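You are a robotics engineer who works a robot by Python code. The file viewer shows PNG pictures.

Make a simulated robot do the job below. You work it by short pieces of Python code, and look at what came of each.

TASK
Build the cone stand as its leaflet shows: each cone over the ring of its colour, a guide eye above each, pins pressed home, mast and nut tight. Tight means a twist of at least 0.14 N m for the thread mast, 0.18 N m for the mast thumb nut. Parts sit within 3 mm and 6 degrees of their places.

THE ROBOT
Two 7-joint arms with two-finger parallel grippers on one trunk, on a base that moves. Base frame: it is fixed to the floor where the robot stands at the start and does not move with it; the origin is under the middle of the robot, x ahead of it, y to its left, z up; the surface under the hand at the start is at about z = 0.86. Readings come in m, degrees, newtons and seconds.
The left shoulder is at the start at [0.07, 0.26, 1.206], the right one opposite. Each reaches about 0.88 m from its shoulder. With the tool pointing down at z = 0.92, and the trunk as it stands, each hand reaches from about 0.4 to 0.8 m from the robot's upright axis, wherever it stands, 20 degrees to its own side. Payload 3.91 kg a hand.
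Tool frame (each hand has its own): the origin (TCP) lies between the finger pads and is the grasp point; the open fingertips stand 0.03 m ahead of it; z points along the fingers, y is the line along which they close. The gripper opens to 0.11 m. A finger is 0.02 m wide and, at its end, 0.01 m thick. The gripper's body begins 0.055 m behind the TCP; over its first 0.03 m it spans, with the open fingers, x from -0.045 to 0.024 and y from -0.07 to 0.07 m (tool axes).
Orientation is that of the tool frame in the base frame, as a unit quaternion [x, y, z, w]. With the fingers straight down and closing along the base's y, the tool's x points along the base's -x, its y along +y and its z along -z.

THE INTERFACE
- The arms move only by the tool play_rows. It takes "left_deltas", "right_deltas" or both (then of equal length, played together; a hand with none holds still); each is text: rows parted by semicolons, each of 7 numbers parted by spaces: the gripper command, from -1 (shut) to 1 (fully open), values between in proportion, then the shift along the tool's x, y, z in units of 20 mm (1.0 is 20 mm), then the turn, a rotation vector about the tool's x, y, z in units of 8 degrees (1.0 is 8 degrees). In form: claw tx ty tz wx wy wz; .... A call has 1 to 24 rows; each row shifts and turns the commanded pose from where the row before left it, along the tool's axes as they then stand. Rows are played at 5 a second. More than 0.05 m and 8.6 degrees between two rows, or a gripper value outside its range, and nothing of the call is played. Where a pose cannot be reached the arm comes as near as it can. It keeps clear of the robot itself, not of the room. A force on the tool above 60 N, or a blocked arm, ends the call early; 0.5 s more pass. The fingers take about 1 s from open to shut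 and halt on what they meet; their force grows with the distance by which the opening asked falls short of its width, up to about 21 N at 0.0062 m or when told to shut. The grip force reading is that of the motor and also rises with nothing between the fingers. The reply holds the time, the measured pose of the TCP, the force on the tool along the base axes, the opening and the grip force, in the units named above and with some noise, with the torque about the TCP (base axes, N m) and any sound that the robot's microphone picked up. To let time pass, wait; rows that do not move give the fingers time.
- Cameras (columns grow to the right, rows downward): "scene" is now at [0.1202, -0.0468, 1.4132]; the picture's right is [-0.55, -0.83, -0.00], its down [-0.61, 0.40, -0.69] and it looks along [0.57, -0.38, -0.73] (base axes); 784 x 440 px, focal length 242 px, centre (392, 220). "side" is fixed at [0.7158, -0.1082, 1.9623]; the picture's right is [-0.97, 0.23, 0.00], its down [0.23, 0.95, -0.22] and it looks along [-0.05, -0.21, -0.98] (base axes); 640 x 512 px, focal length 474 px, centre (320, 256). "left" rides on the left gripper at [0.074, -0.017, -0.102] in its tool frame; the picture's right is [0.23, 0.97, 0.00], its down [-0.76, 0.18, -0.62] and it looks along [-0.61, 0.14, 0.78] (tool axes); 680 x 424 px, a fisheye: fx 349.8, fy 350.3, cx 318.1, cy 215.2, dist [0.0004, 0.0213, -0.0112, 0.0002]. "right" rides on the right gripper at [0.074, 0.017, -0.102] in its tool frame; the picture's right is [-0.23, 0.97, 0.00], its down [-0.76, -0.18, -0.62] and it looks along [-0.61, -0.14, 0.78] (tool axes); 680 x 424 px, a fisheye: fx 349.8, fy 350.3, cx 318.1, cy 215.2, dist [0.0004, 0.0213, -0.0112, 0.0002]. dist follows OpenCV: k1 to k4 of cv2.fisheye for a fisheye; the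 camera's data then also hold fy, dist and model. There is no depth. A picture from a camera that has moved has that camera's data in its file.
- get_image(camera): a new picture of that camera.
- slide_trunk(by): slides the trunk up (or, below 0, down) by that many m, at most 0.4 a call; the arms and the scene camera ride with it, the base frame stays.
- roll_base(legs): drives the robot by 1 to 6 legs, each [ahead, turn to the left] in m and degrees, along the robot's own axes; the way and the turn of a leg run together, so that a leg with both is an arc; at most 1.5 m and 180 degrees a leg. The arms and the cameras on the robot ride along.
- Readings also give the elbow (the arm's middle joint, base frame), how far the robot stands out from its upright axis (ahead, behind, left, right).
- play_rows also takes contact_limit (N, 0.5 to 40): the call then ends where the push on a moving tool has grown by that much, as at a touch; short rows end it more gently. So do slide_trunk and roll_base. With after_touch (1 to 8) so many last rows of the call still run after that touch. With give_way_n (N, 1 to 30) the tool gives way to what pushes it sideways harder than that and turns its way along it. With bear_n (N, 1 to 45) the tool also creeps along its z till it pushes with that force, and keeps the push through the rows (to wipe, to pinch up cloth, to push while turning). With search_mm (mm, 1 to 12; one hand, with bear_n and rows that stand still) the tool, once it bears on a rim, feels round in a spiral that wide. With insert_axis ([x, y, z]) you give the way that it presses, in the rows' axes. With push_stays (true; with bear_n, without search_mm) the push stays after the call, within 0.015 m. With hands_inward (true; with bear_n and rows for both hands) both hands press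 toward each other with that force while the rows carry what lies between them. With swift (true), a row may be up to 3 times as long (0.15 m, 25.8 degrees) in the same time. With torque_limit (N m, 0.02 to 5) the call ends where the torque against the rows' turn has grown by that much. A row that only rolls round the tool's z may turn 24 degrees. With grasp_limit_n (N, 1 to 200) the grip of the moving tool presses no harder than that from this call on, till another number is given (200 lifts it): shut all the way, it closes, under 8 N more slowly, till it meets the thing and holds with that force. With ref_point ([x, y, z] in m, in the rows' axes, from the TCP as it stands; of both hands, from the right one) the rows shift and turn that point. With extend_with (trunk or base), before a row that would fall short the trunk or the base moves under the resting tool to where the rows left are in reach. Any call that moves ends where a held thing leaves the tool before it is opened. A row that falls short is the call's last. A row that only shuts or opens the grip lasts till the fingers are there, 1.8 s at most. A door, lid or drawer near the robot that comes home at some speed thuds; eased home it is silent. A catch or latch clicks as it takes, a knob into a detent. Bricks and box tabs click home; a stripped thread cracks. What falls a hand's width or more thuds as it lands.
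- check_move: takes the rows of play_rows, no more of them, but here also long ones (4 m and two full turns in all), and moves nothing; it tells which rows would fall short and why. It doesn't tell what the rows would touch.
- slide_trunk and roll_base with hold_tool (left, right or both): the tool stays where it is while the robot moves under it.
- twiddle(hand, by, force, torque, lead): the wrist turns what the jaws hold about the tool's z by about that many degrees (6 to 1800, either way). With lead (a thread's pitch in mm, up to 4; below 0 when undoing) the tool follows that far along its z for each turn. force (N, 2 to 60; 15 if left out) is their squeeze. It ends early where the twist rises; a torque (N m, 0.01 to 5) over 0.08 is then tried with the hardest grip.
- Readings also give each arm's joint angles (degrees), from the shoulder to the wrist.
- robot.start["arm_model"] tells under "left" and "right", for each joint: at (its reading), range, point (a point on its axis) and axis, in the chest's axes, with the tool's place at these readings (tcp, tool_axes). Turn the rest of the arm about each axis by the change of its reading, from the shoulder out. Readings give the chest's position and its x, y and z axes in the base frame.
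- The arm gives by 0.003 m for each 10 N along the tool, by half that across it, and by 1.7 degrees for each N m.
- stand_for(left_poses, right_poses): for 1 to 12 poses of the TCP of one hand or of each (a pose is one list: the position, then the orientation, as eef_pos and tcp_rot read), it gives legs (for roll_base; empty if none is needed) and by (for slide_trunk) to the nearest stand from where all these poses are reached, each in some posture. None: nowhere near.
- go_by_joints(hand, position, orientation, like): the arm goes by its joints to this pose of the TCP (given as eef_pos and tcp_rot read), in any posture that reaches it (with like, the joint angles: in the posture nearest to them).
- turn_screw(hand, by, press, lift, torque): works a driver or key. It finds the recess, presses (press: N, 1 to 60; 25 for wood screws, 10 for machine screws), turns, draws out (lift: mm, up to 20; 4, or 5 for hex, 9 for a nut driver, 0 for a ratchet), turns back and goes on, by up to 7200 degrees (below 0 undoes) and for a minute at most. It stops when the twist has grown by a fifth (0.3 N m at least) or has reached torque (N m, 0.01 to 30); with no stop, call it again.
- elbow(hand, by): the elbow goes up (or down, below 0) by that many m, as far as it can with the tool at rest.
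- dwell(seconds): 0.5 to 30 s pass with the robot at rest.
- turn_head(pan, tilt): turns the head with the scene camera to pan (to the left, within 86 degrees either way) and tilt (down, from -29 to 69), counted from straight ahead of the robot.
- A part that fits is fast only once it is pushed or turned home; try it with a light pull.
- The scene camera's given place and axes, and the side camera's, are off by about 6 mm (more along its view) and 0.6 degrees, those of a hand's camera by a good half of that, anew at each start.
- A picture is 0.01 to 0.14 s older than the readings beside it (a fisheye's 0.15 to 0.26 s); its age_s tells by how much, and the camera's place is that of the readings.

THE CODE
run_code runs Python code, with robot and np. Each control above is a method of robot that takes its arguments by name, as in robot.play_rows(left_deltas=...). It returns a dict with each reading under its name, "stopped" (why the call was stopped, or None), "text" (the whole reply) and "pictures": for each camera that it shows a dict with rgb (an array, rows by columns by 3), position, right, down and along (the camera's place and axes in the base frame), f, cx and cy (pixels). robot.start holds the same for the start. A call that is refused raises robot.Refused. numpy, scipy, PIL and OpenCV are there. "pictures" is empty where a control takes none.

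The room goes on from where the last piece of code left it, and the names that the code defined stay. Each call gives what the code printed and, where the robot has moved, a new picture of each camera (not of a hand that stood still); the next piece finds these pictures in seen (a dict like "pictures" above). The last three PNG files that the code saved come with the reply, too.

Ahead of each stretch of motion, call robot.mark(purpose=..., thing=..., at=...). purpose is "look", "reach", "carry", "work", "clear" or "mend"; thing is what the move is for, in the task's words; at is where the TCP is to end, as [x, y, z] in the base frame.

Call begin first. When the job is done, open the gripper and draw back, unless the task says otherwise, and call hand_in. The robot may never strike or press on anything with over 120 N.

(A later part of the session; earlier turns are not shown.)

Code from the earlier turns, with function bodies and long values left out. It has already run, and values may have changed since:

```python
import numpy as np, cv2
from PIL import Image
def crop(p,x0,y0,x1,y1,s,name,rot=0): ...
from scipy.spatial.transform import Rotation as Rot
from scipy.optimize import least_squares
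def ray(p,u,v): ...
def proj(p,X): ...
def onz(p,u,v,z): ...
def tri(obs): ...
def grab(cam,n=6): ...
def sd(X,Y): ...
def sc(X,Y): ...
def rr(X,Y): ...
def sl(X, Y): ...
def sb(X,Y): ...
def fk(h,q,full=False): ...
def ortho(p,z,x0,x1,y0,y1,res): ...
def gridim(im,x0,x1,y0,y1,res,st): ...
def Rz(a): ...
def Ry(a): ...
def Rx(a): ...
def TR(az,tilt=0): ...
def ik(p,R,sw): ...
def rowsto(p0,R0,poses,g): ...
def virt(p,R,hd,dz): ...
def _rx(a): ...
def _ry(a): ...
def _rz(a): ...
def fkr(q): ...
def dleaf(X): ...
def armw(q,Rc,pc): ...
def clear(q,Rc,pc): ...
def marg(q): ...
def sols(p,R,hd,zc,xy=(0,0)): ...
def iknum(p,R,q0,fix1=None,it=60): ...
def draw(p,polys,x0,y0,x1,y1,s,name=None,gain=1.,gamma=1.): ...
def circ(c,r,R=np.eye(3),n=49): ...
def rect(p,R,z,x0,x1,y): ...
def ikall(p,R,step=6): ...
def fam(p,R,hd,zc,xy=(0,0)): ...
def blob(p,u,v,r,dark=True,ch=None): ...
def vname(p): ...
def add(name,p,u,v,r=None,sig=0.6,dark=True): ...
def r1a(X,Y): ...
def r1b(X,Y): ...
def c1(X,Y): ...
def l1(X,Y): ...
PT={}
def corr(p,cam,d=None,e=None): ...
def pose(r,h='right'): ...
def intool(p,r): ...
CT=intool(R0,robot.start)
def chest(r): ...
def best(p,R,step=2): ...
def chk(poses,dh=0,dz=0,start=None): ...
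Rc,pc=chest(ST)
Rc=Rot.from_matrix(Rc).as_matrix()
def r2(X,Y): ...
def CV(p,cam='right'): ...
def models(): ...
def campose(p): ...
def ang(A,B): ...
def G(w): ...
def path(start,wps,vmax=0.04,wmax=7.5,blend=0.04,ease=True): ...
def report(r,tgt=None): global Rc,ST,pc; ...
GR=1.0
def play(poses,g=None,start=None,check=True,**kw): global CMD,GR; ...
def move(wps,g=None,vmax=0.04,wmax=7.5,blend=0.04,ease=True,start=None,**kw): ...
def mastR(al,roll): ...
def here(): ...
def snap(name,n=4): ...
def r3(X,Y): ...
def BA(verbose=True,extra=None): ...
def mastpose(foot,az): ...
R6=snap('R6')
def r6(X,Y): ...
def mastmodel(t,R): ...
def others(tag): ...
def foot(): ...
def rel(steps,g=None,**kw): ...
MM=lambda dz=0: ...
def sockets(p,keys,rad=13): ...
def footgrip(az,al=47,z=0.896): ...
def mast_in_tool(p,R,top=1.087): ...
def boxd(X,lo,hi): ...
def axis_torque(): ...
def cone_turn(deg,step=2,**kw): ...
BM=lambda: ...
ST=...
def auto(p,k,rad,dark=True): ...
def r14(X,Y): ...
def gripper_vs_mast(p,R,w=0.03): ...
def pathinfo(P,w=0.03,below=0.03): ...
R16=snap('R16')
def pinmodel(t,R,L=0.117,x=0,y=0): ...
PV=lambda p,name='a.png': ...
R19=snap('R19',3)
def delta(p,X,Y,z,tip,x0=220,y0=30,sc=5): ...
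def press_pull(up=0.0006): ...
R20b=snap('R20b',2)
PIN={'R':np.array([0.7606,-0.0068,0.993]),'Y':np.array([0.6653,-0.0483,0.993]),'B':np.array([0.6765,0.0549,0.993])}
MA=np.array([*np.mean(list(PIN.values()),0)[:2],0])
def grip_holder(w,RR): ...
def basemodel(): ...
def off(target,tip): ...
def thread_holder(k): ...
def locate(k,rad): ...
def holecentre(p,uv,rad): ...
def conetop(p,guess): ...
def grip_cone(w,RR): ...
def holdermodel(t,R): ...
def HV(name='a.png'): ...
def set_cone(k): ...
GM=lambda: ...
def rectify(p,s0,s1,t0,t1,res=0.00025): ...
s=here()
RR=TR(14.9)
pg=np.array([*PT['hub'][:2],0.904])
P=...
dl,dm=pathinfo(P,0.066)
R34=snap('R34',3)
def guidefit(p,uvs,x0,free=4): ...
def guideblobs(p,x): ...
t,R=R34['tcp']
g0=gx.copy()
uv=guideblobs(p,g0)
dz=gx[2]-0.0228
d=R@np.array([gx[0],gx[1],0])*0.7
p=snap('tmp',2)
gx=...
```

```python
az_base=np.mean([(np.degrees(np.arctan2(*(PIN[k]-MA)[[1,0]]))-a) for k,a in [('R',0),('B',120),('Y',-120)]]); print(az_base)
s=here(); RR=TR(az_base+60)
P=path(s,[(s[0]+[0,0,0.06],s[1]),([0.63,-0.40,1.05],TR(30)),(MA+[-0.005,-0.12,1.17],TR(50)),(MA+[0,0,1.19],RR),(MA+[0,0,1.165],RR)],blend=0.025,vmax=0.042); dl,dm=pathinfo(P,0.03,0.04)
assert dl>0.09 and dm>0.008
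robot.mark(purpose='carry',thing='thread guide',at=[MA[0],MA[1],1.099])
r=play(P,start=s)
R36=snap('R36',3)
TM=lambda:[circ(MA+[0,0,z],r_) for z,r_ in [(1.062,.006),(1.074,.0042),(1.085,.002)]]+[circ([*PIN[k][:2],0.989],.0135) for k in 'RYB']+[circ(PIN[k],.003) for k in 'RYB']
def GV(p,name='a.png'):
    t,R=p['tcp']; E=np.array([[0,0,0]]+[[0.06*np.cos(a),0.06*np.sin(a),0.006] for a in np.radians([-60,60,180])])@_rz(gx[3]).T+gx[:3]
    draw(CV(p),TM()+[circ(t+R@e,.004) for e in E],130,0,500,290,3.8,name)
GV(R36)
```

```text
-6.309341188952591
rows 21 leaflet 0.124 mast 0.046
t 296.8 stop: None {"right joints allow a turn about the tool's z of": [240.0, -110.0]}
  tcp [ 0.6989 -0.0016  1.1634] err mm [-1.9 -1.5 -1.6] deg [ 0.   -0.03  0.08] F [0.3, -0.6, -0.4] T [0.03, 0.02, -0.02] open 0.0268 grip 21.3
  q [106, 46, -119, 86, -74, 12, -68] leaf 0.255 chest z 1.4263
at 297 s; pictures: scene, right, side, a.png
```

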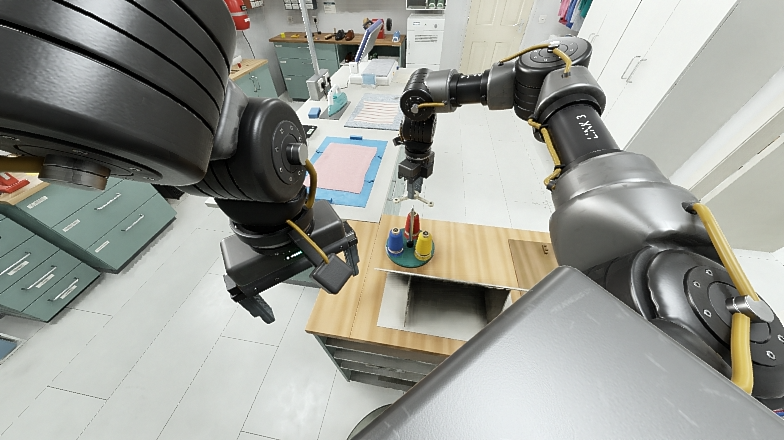

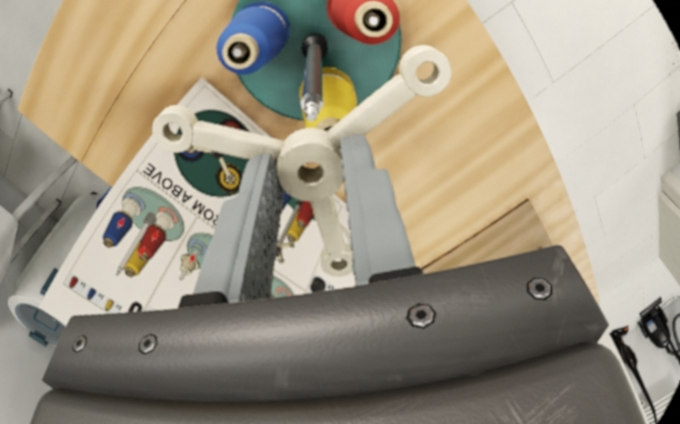

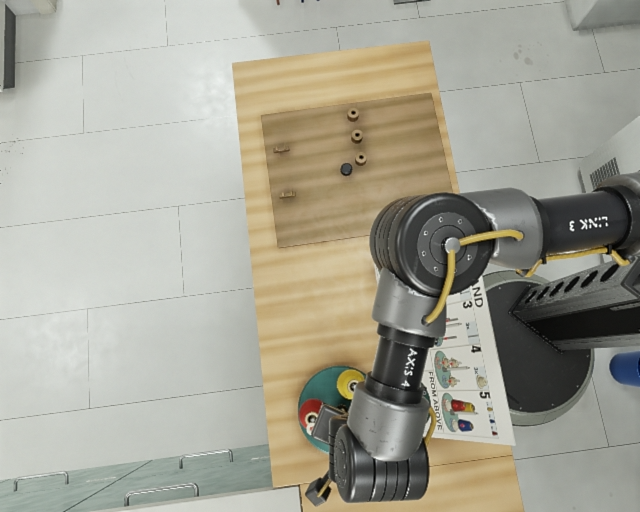

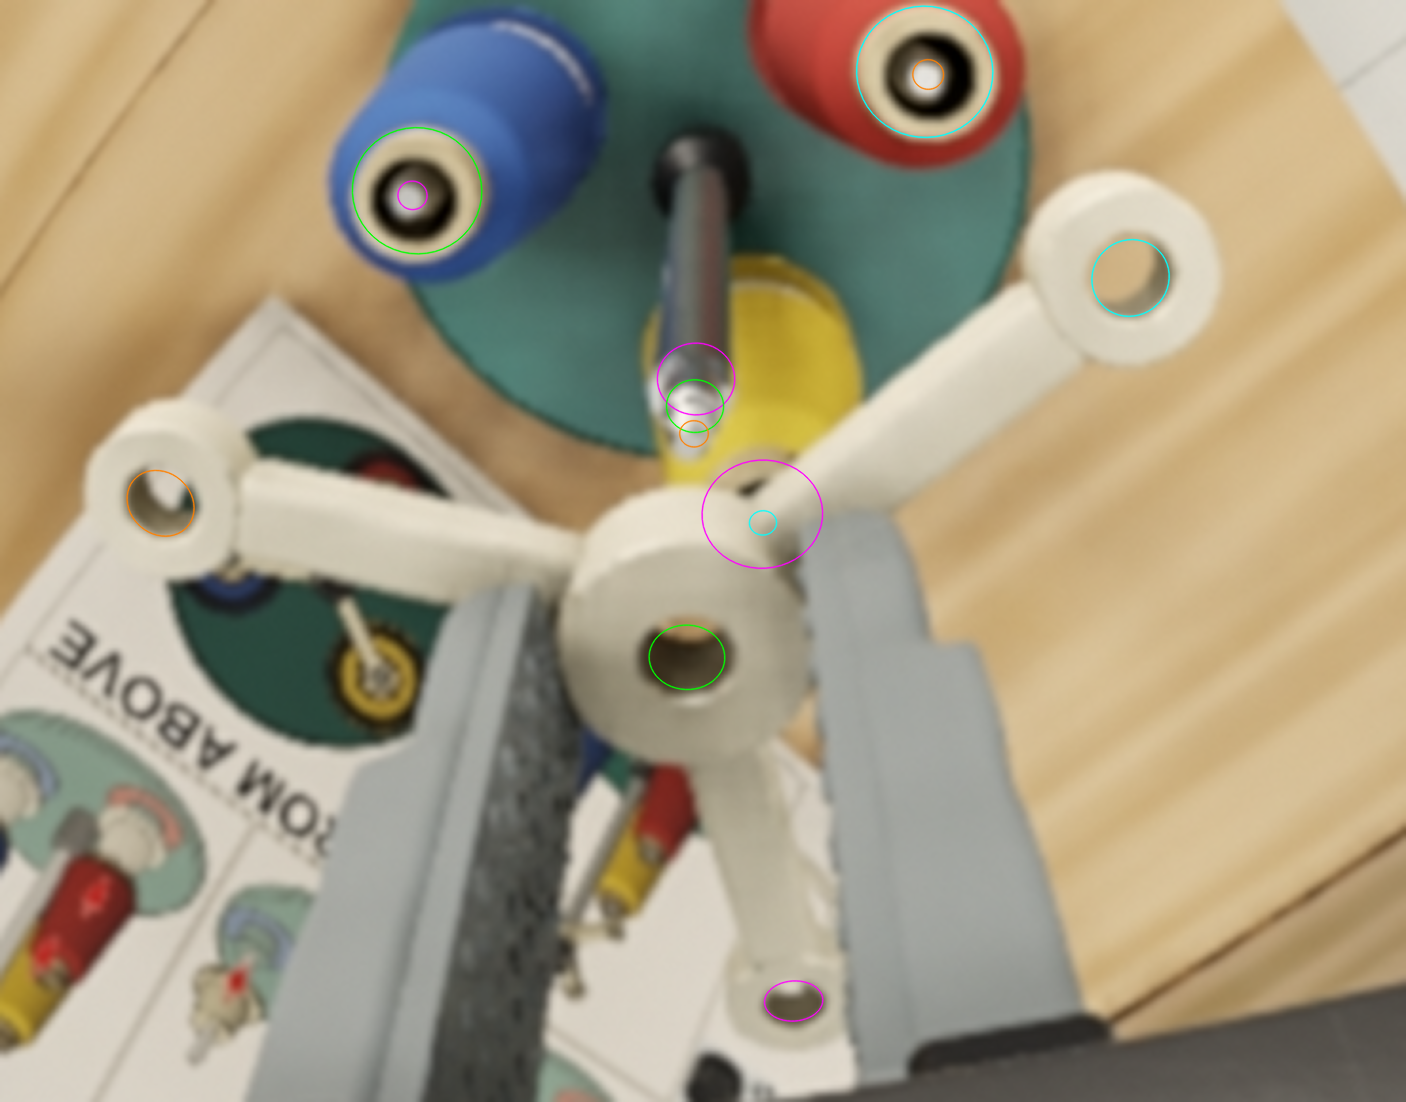

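```python
tipw,e=tri([(CV(R19),30+152/6,110+718/6),(CV(R16),40+(955-780)/6,70+655/6),(CV(R36),130+690/3.8,443/3.8)]); print(tipw,e)
shw,e=tri([(CV(R19),30+515/6,110+260/6),(CV(R16),40+(1268-780)/6,70+325/6)]); print(shw,e)
MT=np.array([*((tipw[:2]+MA[:2])/2),tipw[2]])
def visfix(p,keys='BR'):
    """how far the picture says the world is shifted against the pose reading"""
    q=CV(p); D=[]
    for k in keys:
        g=np.array([*PIN[k][:2],0.989]); uv=proj(q,PIN[k]); rad=np.ptp(proj(q,circ(g,0.0065))[:,0])/2
        D.append(onz(q,*blob(p,*uv,rad,dark=False),PIN[k][2])-PIN[k])
    print('  pins seen off mm',np.round(np.array(D)*1e3,1).tolist()); return np.mean(D,0)
visfix(R36)
tip=gx[:3]+[0,0,0.013]
d=off(MT+[0,0,0.005],tip); r=rel([d*[.45,.45,.22],d*[.45,.45,.33],d*[0,0,.3],d*[0,0,.15]])
R37=snap('R37',2); visfix(R37); d=off(MT,tip); GV(R37)
```

```text
[ 0.7002 -0.0002  1.0863] [1.2, 1.2, 0.4]
[ 0.7008 -0.0003  1.0636] [1.0, 1.0]
  pins seen off mm [[-1.2, 0.1, 0.0], [-1.1, -0.3, 0.0]]
  offset mm [  2.3   2.1 -35.5]
t 298.0 stop: None {"right joints allow a turn about the tool's z of": [240.0, -110.0]}
  tcp [0.7028 0.0022 1.1279] err mm [ 1.8  1.9 -0. ] deg [-0.03  0.   -0.03] F [-0.1, 0.3, 0.1] T [0.0, -0.03, 0.02] open 0.0268 grip 20.9
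  q [101, 45, -119, 83, -70, 10, -69] leaf 0.241 chest z 1.4263
  pins seen off mm [[-0.3, 1.7, 0.0], [-0.5, 1.4, 0.0]]
  offset mm [-1.5 -1.7 -5. ]
at 298 s; pictures: scene, right, side, a.png
```

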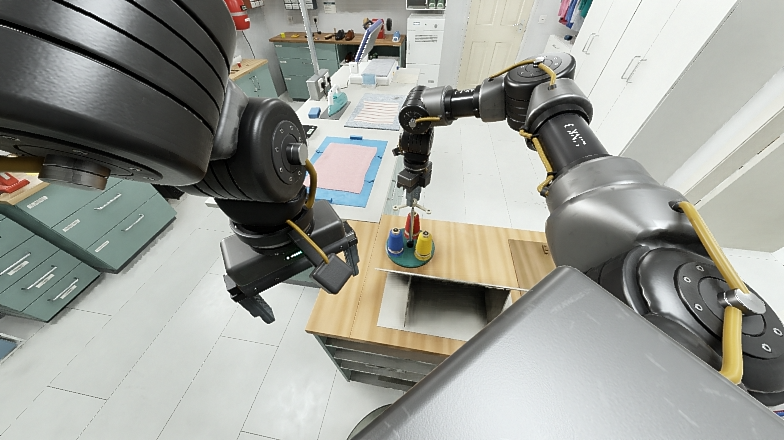

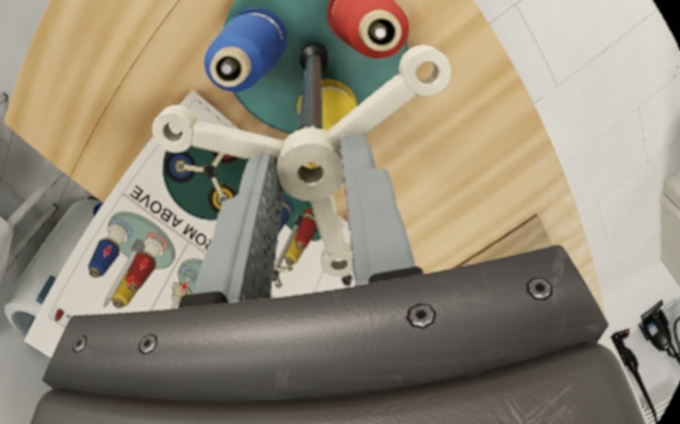

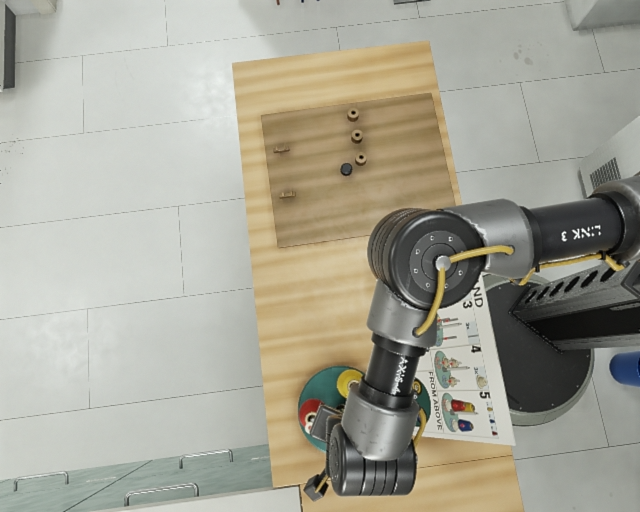

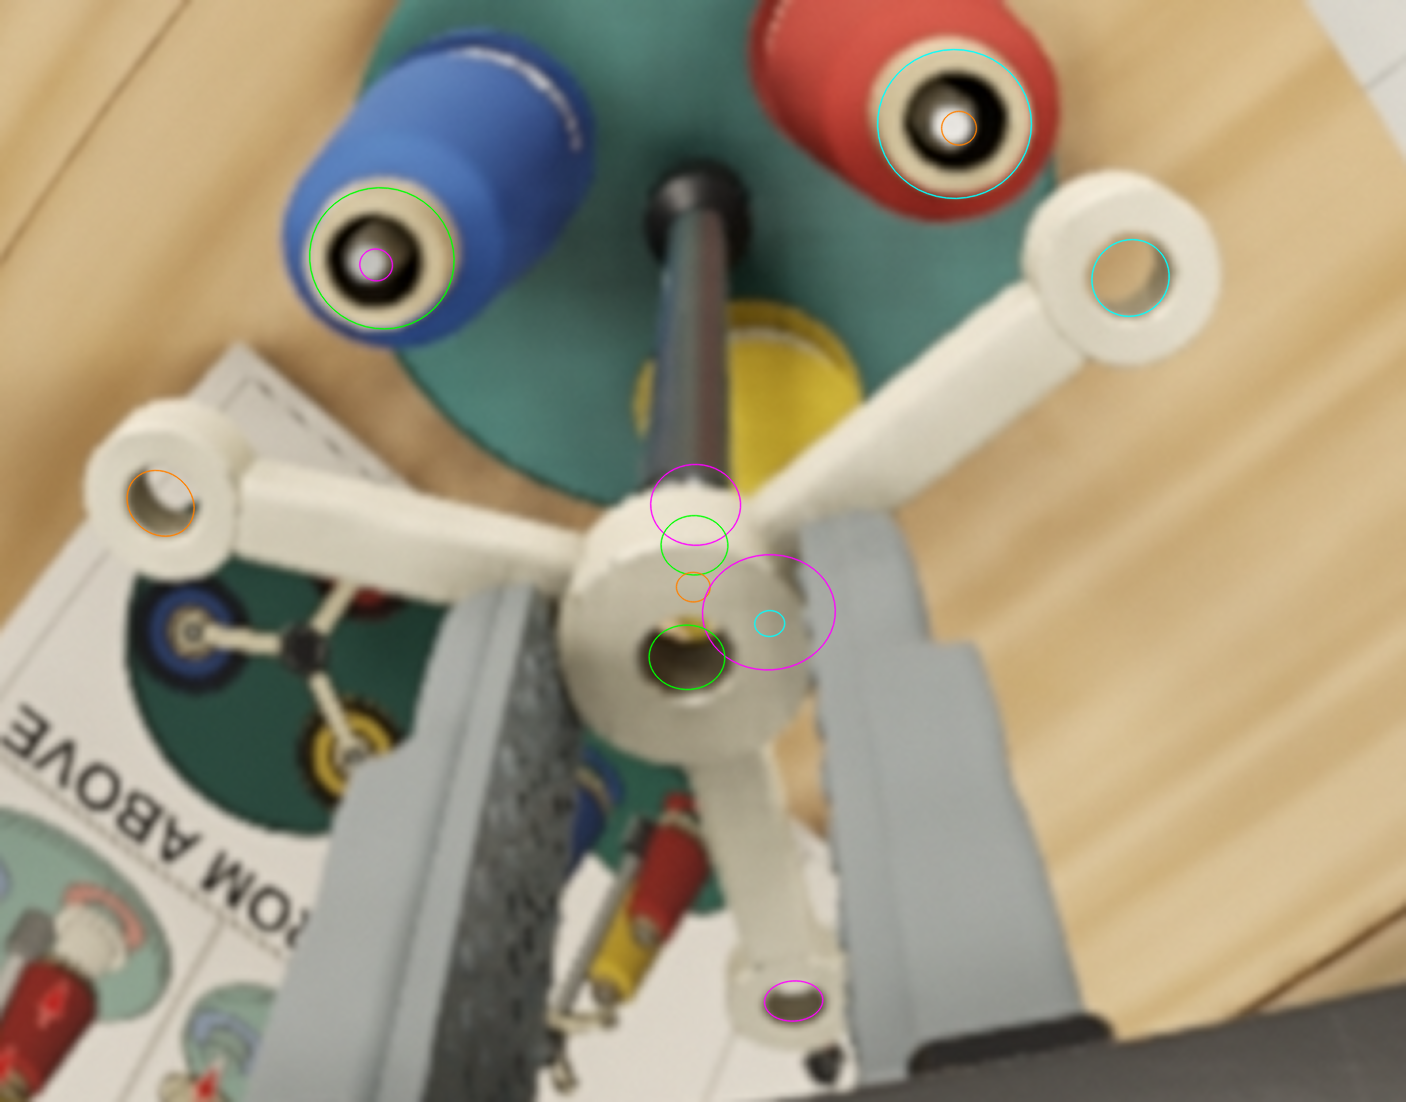

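```python
print(here(), GR, gx)
p=snap('g_above',3)
GV(p)
```

```text
(array([0.7028, 0.0022, 1.1279]), array([[ 0.5915,  0.8063,  0.0005],
       [ 0.8063, -0.5915, -0.0004],
       [ 0.    ,  0.0007, -1.    ]])) -1 [-0.0009 -0.0002  0.0236 -0.0007  0.      0.    ]
at 298 s; pictures: a.png
```

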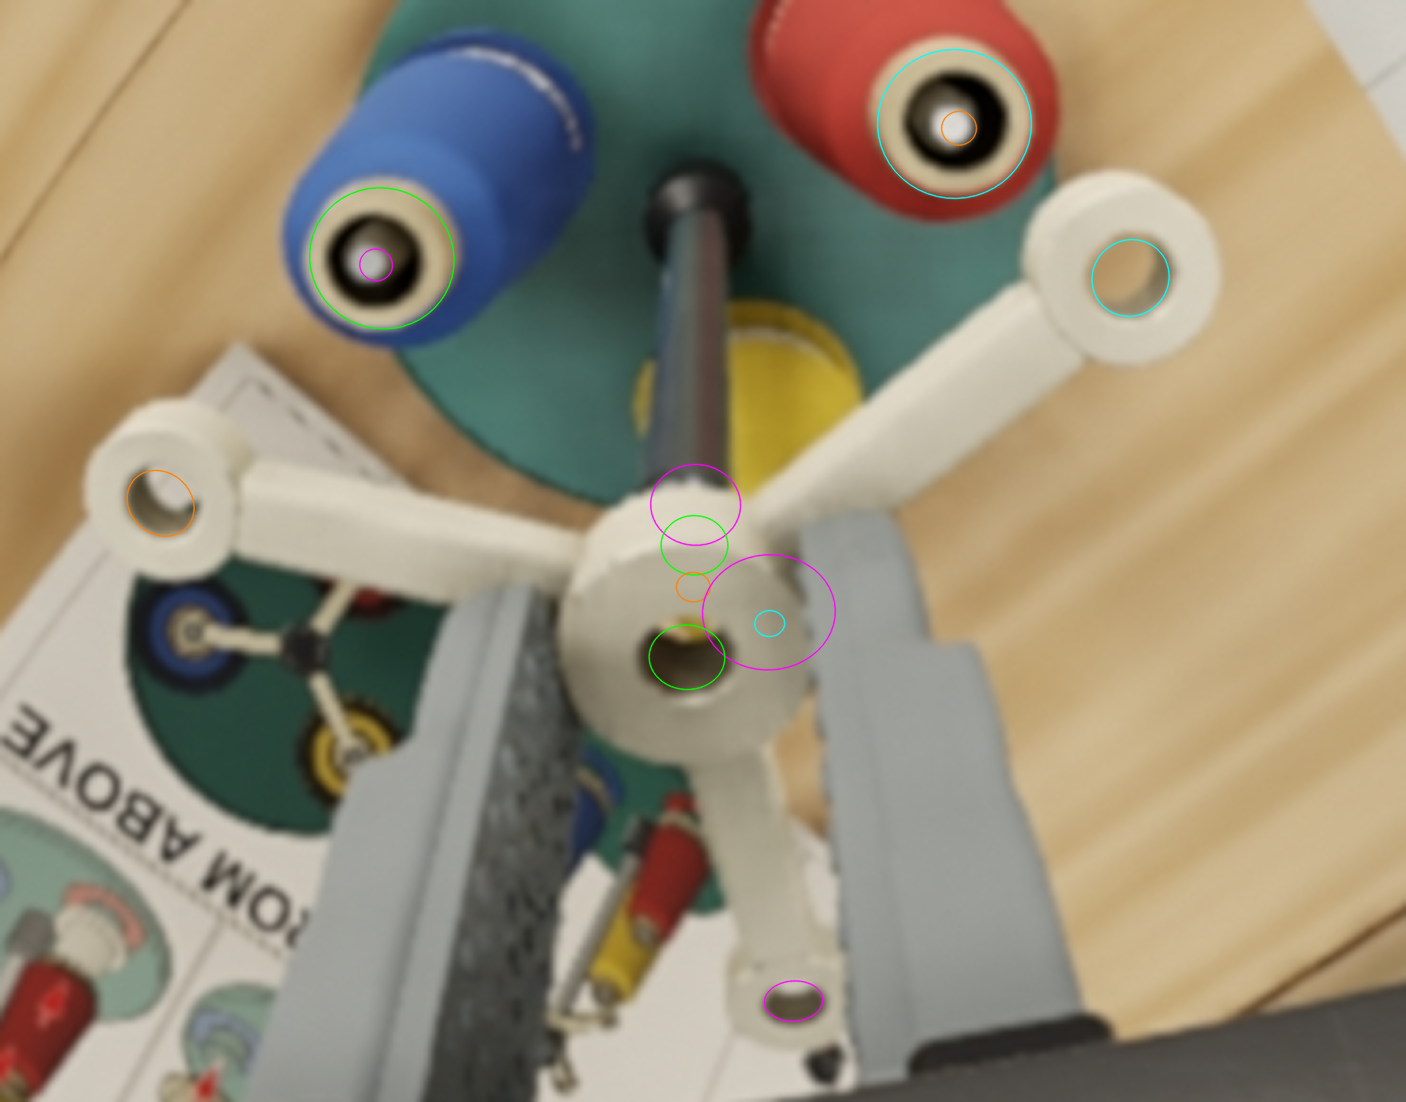

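```python
robot.mark(purpose='carry',thing='thread guide',at=[0.7013,0.0012,1.0995])
r=rel([[-0.0013,-0.0007,-0.001],[0,0,-0.002]]+[[0,0,-0.003]]*8+[[0,0,-0.002]]*2,contact_limit=4)
tip=gx[:3]+np.array([0,0,0.013])
off(MA+[0,0,1.063],tip)
p=snap('g_down',3); GV(p)
```

```text
t 300.2 stop: stopped in row 8 (right hand): the force on the tool changed by as much as was asked; the commanded pose now lies on the row's line, as far along as the tool got {"right joints allow a turn about the tool's z of": [240.0, -110.0], 'stopped in row 8 (right hand)': "the force on the tool changed by as much as was asked; the commanded pose now lies on the row's line, as far along as the tool got"}
  tcp [0.7009 0.0014 1.1112] err mm [-0.6 -0.1 14.3] deg [-0.06  0.03  0.05] F [0.5, -0.9, -0.1] T [0.0, 0.03, -0.01] open 0.0268 grip 21.2
  q [99, 45, -119, 83, -69, 9, -69] leaf 0.233 chest z 1.4262
  offset mm [  0.7  -0.8 -11.6]
at 300 s; pictures: scene, right, side, a.png
```

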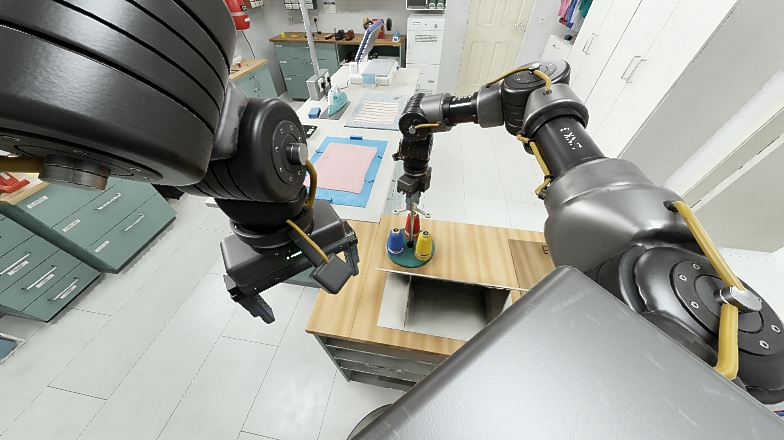

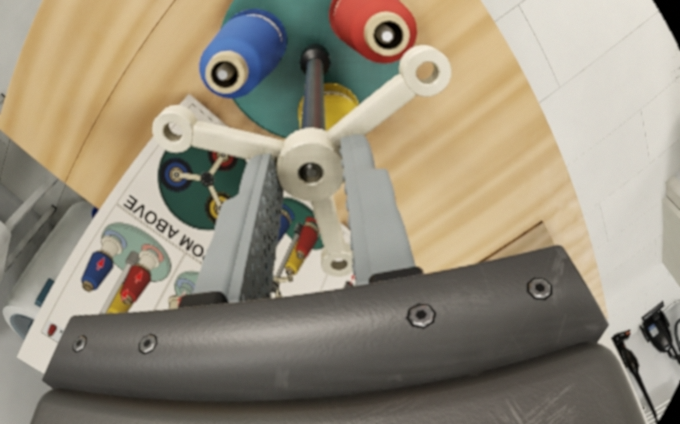

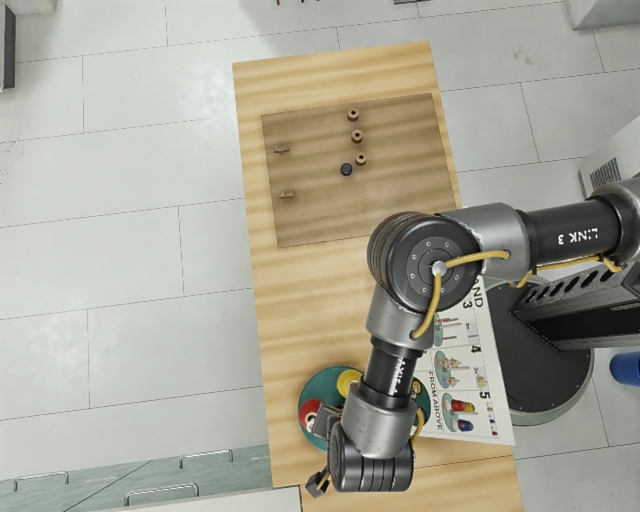

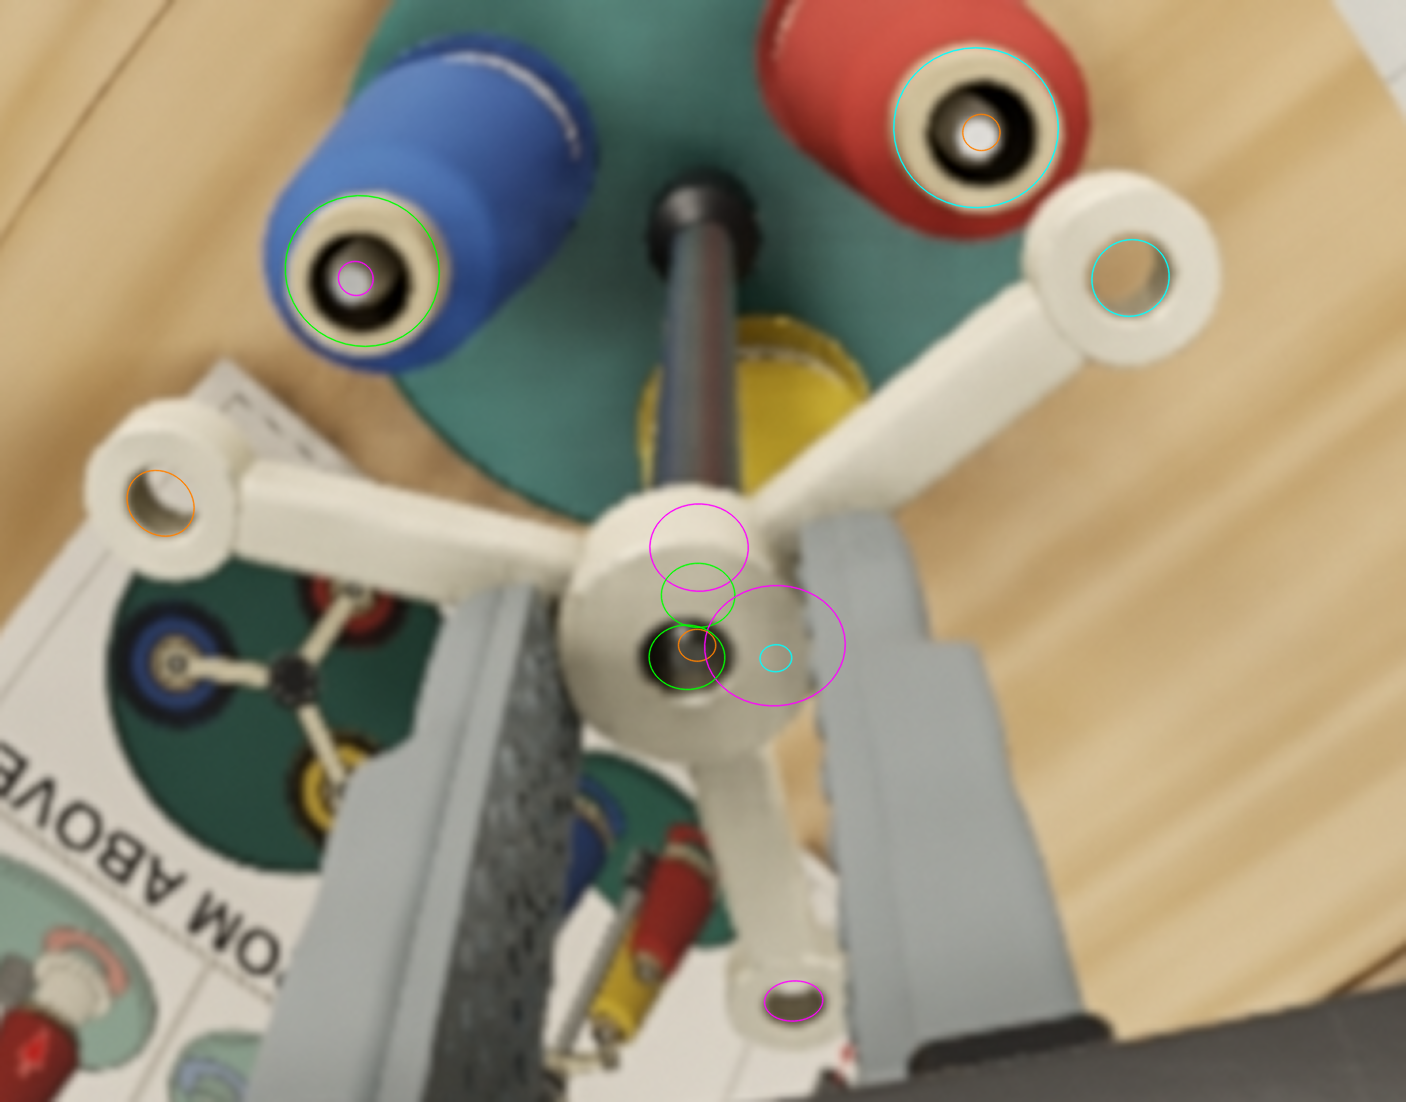

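```python
r=rel([[0.0007,-0.0009,0.0],[0,0,-0.001],[0,0,-0.0015]]+[[0,0,-0.002]]*6,contact_limit=5)
off(MA+[0,0,1.063],tip)
p=snap('g_down2',3); GV(p)
```

```text
t 302.8 stop: stopped in row 9 (right hand): the force on the tool changed by as much as was asked; the commanded pose now lies on the row's line, as far along as the tool got {"right joints allow a turn about the tool's z of": [240.0, -110.0], 'stopped in row 9 (right hand)': "the force on the tool changed by as much as was asked; the commanded pose now lies on the row's line, as far along as the tool got"}
  tcp [0.7005 0.001  1.102 ] err mm [-1.   0.5  5.3] deg [-0.   -0.01 -0.05] F [-0.5, 0.3, 0.9] T [-0.03, -0.04, 0.02] open 0.0268 grip 21.2
  q [98, 45, -119, 82, -68, 9, -69] leaf 0.228 chest z 1.4262
  offset mm [ 1.  -0.4 -2.4]
at 303 s; pictures: scene, right, side, a.png
```

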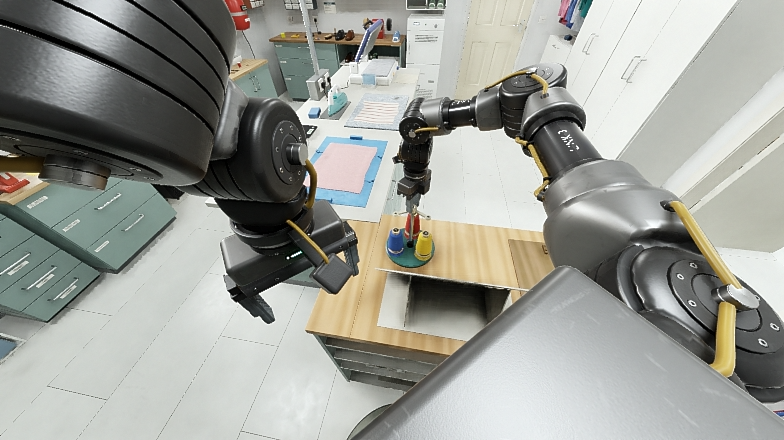

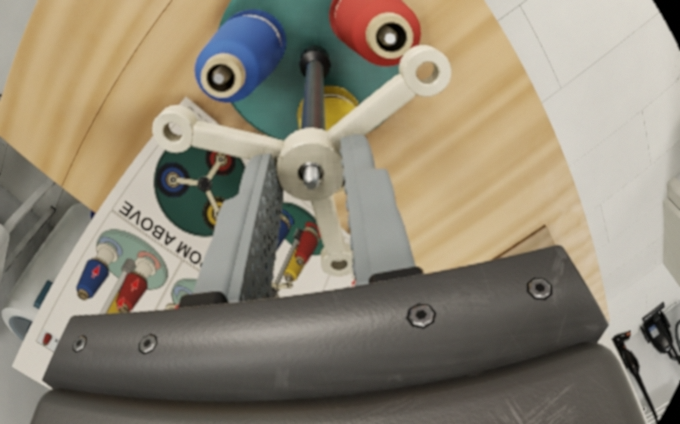

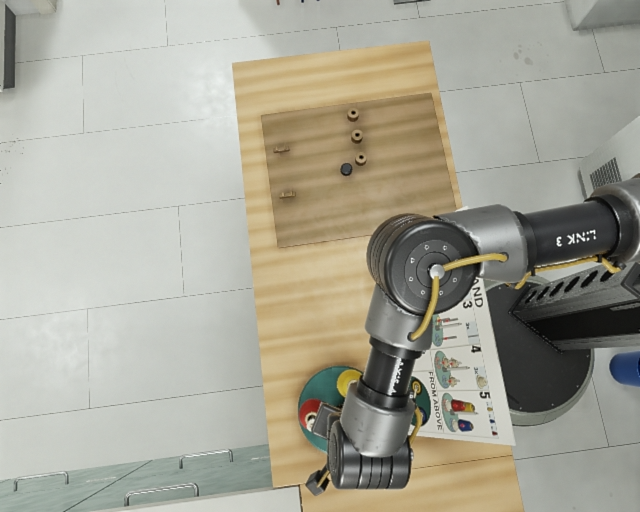

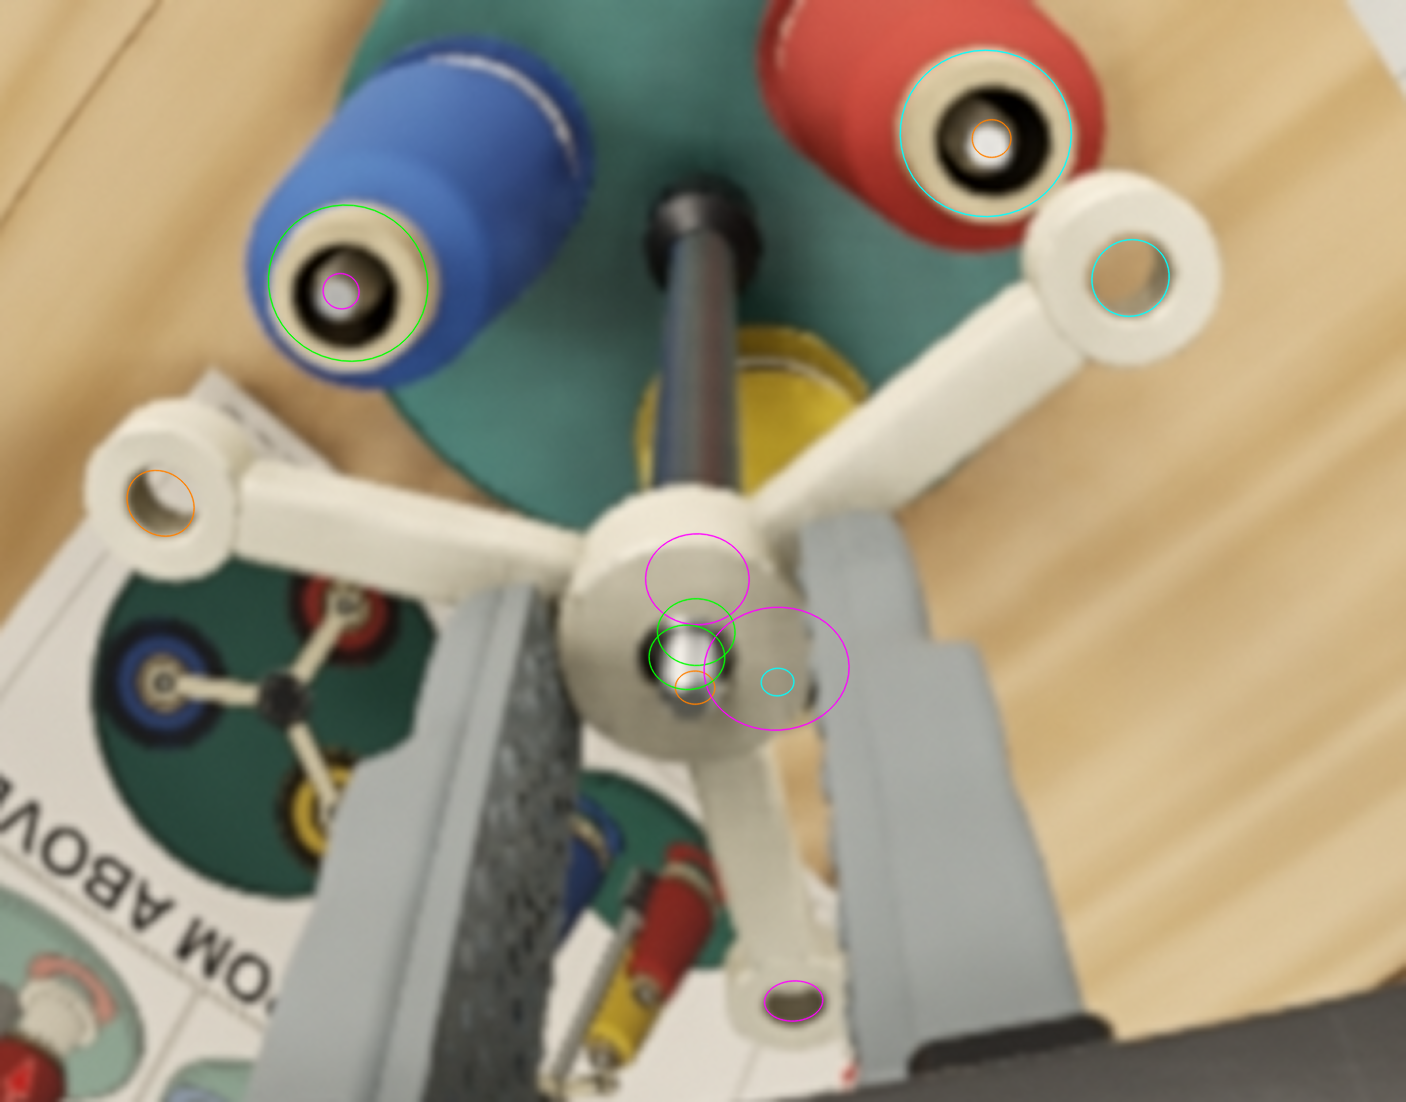

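```python
robot.mark(purpose='work',thing='thread guide',at=[0.7005,0.001,1.100])
r=rel([[0,0,-0.001]]*5,contact_limit=11)
off(MA+[0,0,1.063],tip)
print(r['text'])
p=snap('g_down3',4); GV(p)
crop(p,250,110,380,220,9,'b.png') if False else None
from PIL import Image
Image.fromarray(np.clip(p['rgb'],0,255).astype(np.uint8)).crop((260,115,360,215)).resize((1000,1000),Image.BICUBIC).save('b.png')
```

```text
t 304.6 stop: stopped in row 5 (right hand): the force on the tool changed by as much as was asked; the commanded pose now lies on the row's line, as far along as the tool got {"right joints allow a turn about the tool's z of": [240.0, -110.0], 'stopped in row 5 (right hand)': "the force on the tool changed by as much as was asked; the commanded pose now lies on the row's line, as far along as the tool got"}
  tcp [0.7006 0.0011 1.1021] err mm [0.1 0.1 5.1] deg [ 0.33 -0.23  0.  ] F [0.3, 0.5, 1.6] T [0.02, -0.04, -0.01] open 0.0268 grip 21.1
  q [98, 45, -119, 82, -68, 8, -69] leaf 0.227 chest z 1.4251
  offset mm [ 0.7 -0.7 -2.5]
time_s: 304.6
left_eef_pos: [0.2774, 0.1507, 1.3436]
left_tcp_rot: [-0.316, 0.949, 0.001, 0.0]
left_wrist_force: [0.0, -1.1, 0.8]
left_torque: [0.0, 0.03, 0.0]
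left_opening: 0.1102
left_grip_force: 0.1
left_joint angles: [131.9, -5.5, -92.8, 117.5, -61.8, 33.0, -139.5]
left_elbow: [0.1649, 0.363, 1.6749]
right_eef_pos: [0.7003, 0.0021, 1.1026]
right_tcp_rot: [0.892, 0.452, 0.003, -0.001]
right_wrist_force: [0.3, 0.5, 1.6]
right_torque: [0.02, -0.04, -0.01]
right_opening: 0.0268
right_grip_force: 21.1
right_joint angles: [98.0, 44.9, -118.6, 82.4, -67.7, 8.5, -69.1]
right_elbow: [0.5917, -0.1923, 1.4513]
right joints allow a turn about the tool's z of: [240.0, -110.0]
trunk travel left (down, up): [-0.936, 0.004]
robot x, y, heading: [-0.0022, -0.002, 36.7]
stands out: [0.661, 0.284, 0.323, 0.589]
chest position: [-0.0001, -0.0009, 1.4251]
chest axes: [[0.8004, 0.5995, 0.0002], [-0.5995, 0.8004, 0.0], [-0.0002, -0.0002, 1.0]]
head pan, tilt: [-33.5, 46.6]
stopped in row 5 (right hand): the force on the tool changed by as much as was asked; the commanded pose now lies on the row's line, as far along as the tool got
at 305 s; pictures: scene, side, a.png, b.png
```

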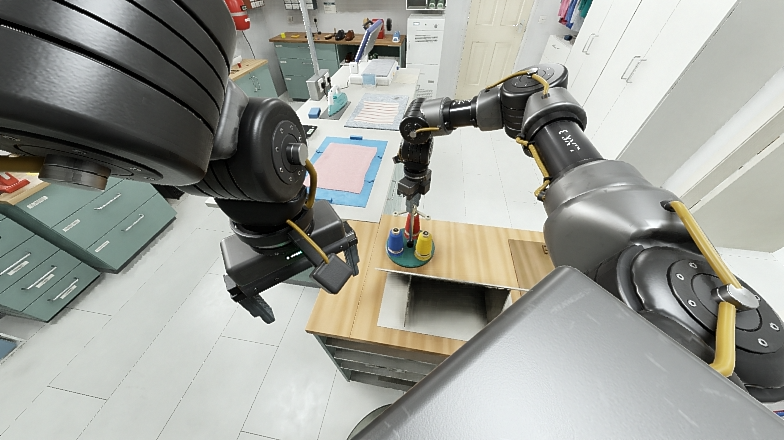

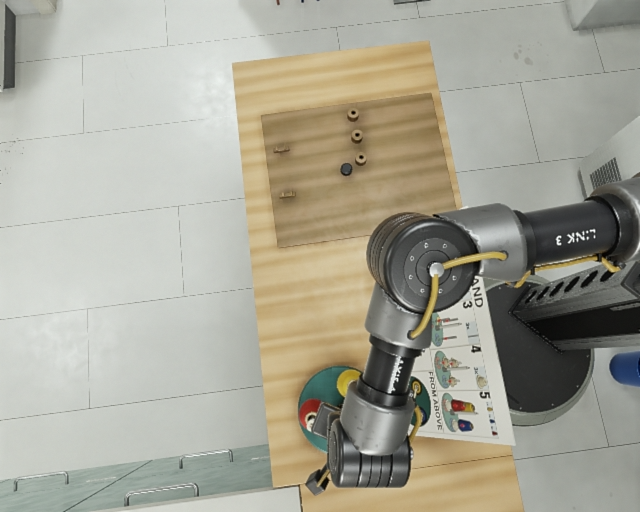

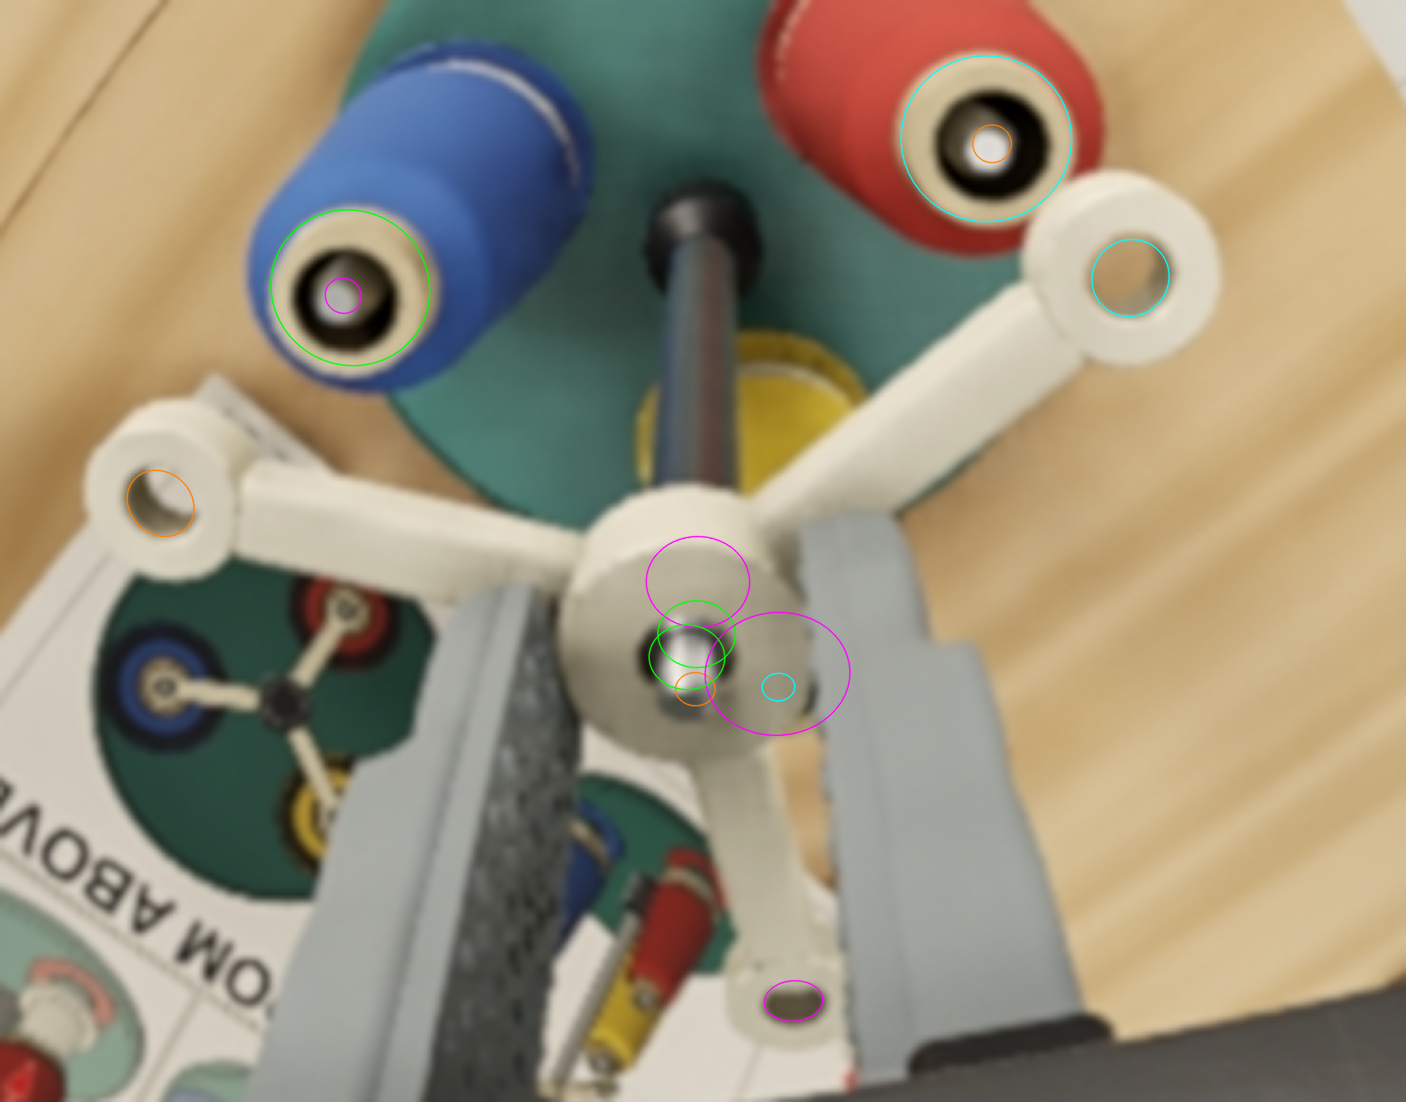

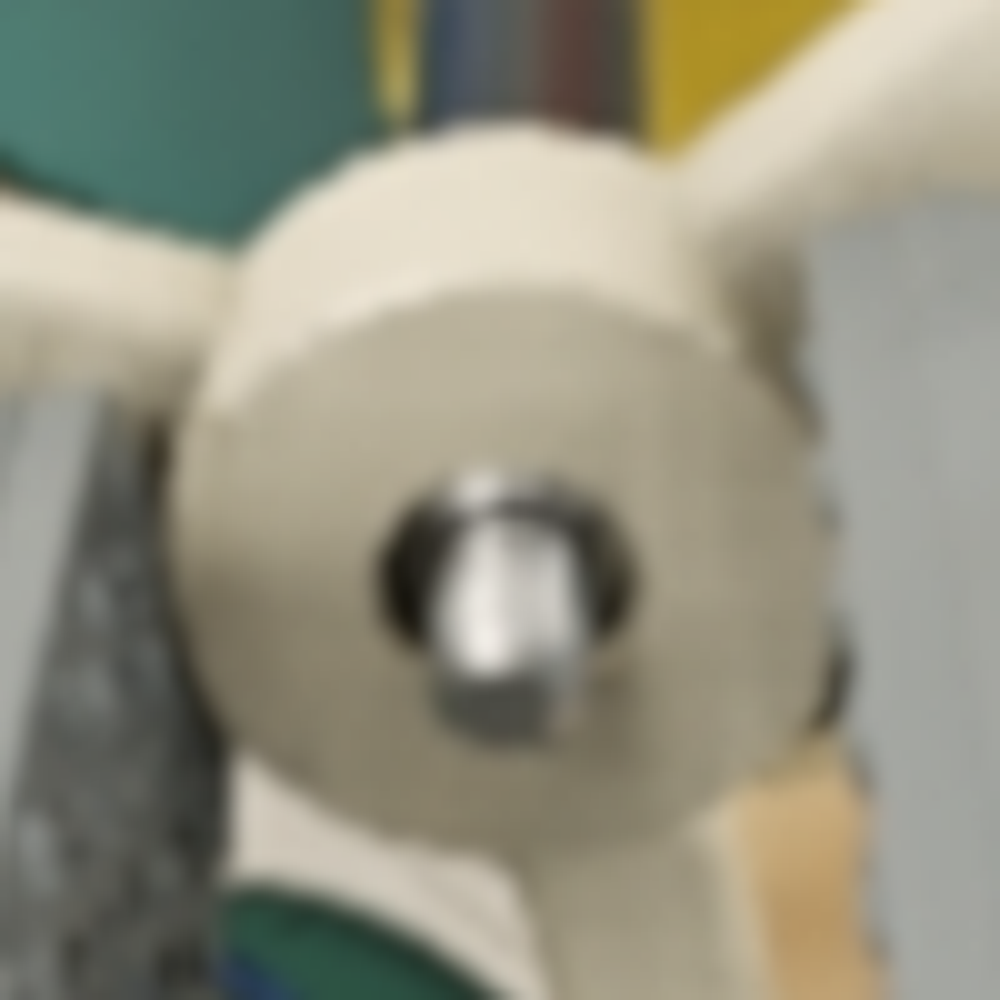

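```python
robot.mark(purpose='clear',thing='thread guide',at=[0.7006,0.001,1.14])
g=G(0.046)
r=rel([[0,0,0]]*3+[[0,0,0.003],[0,0,0.008],[0,0,0.013],[0,0,0.014]],g=g)
p=snap('g_left',4)
GZ=1.1021-0.0236
def GW(yaw=-6.3,z=None):
    z=GZ if z is None else z
    return [circ(MA+[0,0,z],.0045),circ(MA+[0,0,z],.0135)]+[circ(MA+[0.06*np.cos(a),0.06*np.sin(a),z-0.006],.004) for a in np.radians([yaw,yaw+120,yaw-120])]
draw(CV(p),TM()[2:]+GW(),130,0,500,290,3.8,'a.png')
```

```text
t 307.2 stop: None {"right joints allow a turn about the tool's z of": [240.0, -110.0]}
  tcp [0.7013 0.0014 1.141 ] err mm [0.7 0.3 0.9] deg [0.02 0.09 0.02] F [0.7, -0.1, 0.1] T [0.0, -0.01, 0.0] open 0.0462 grip 0.0
  q [102, 46, -118, 84, -72, 10, -69] leaf 0.245 chest z 1.4251
at 307 s; pictures: scene, right, side, a.png
```

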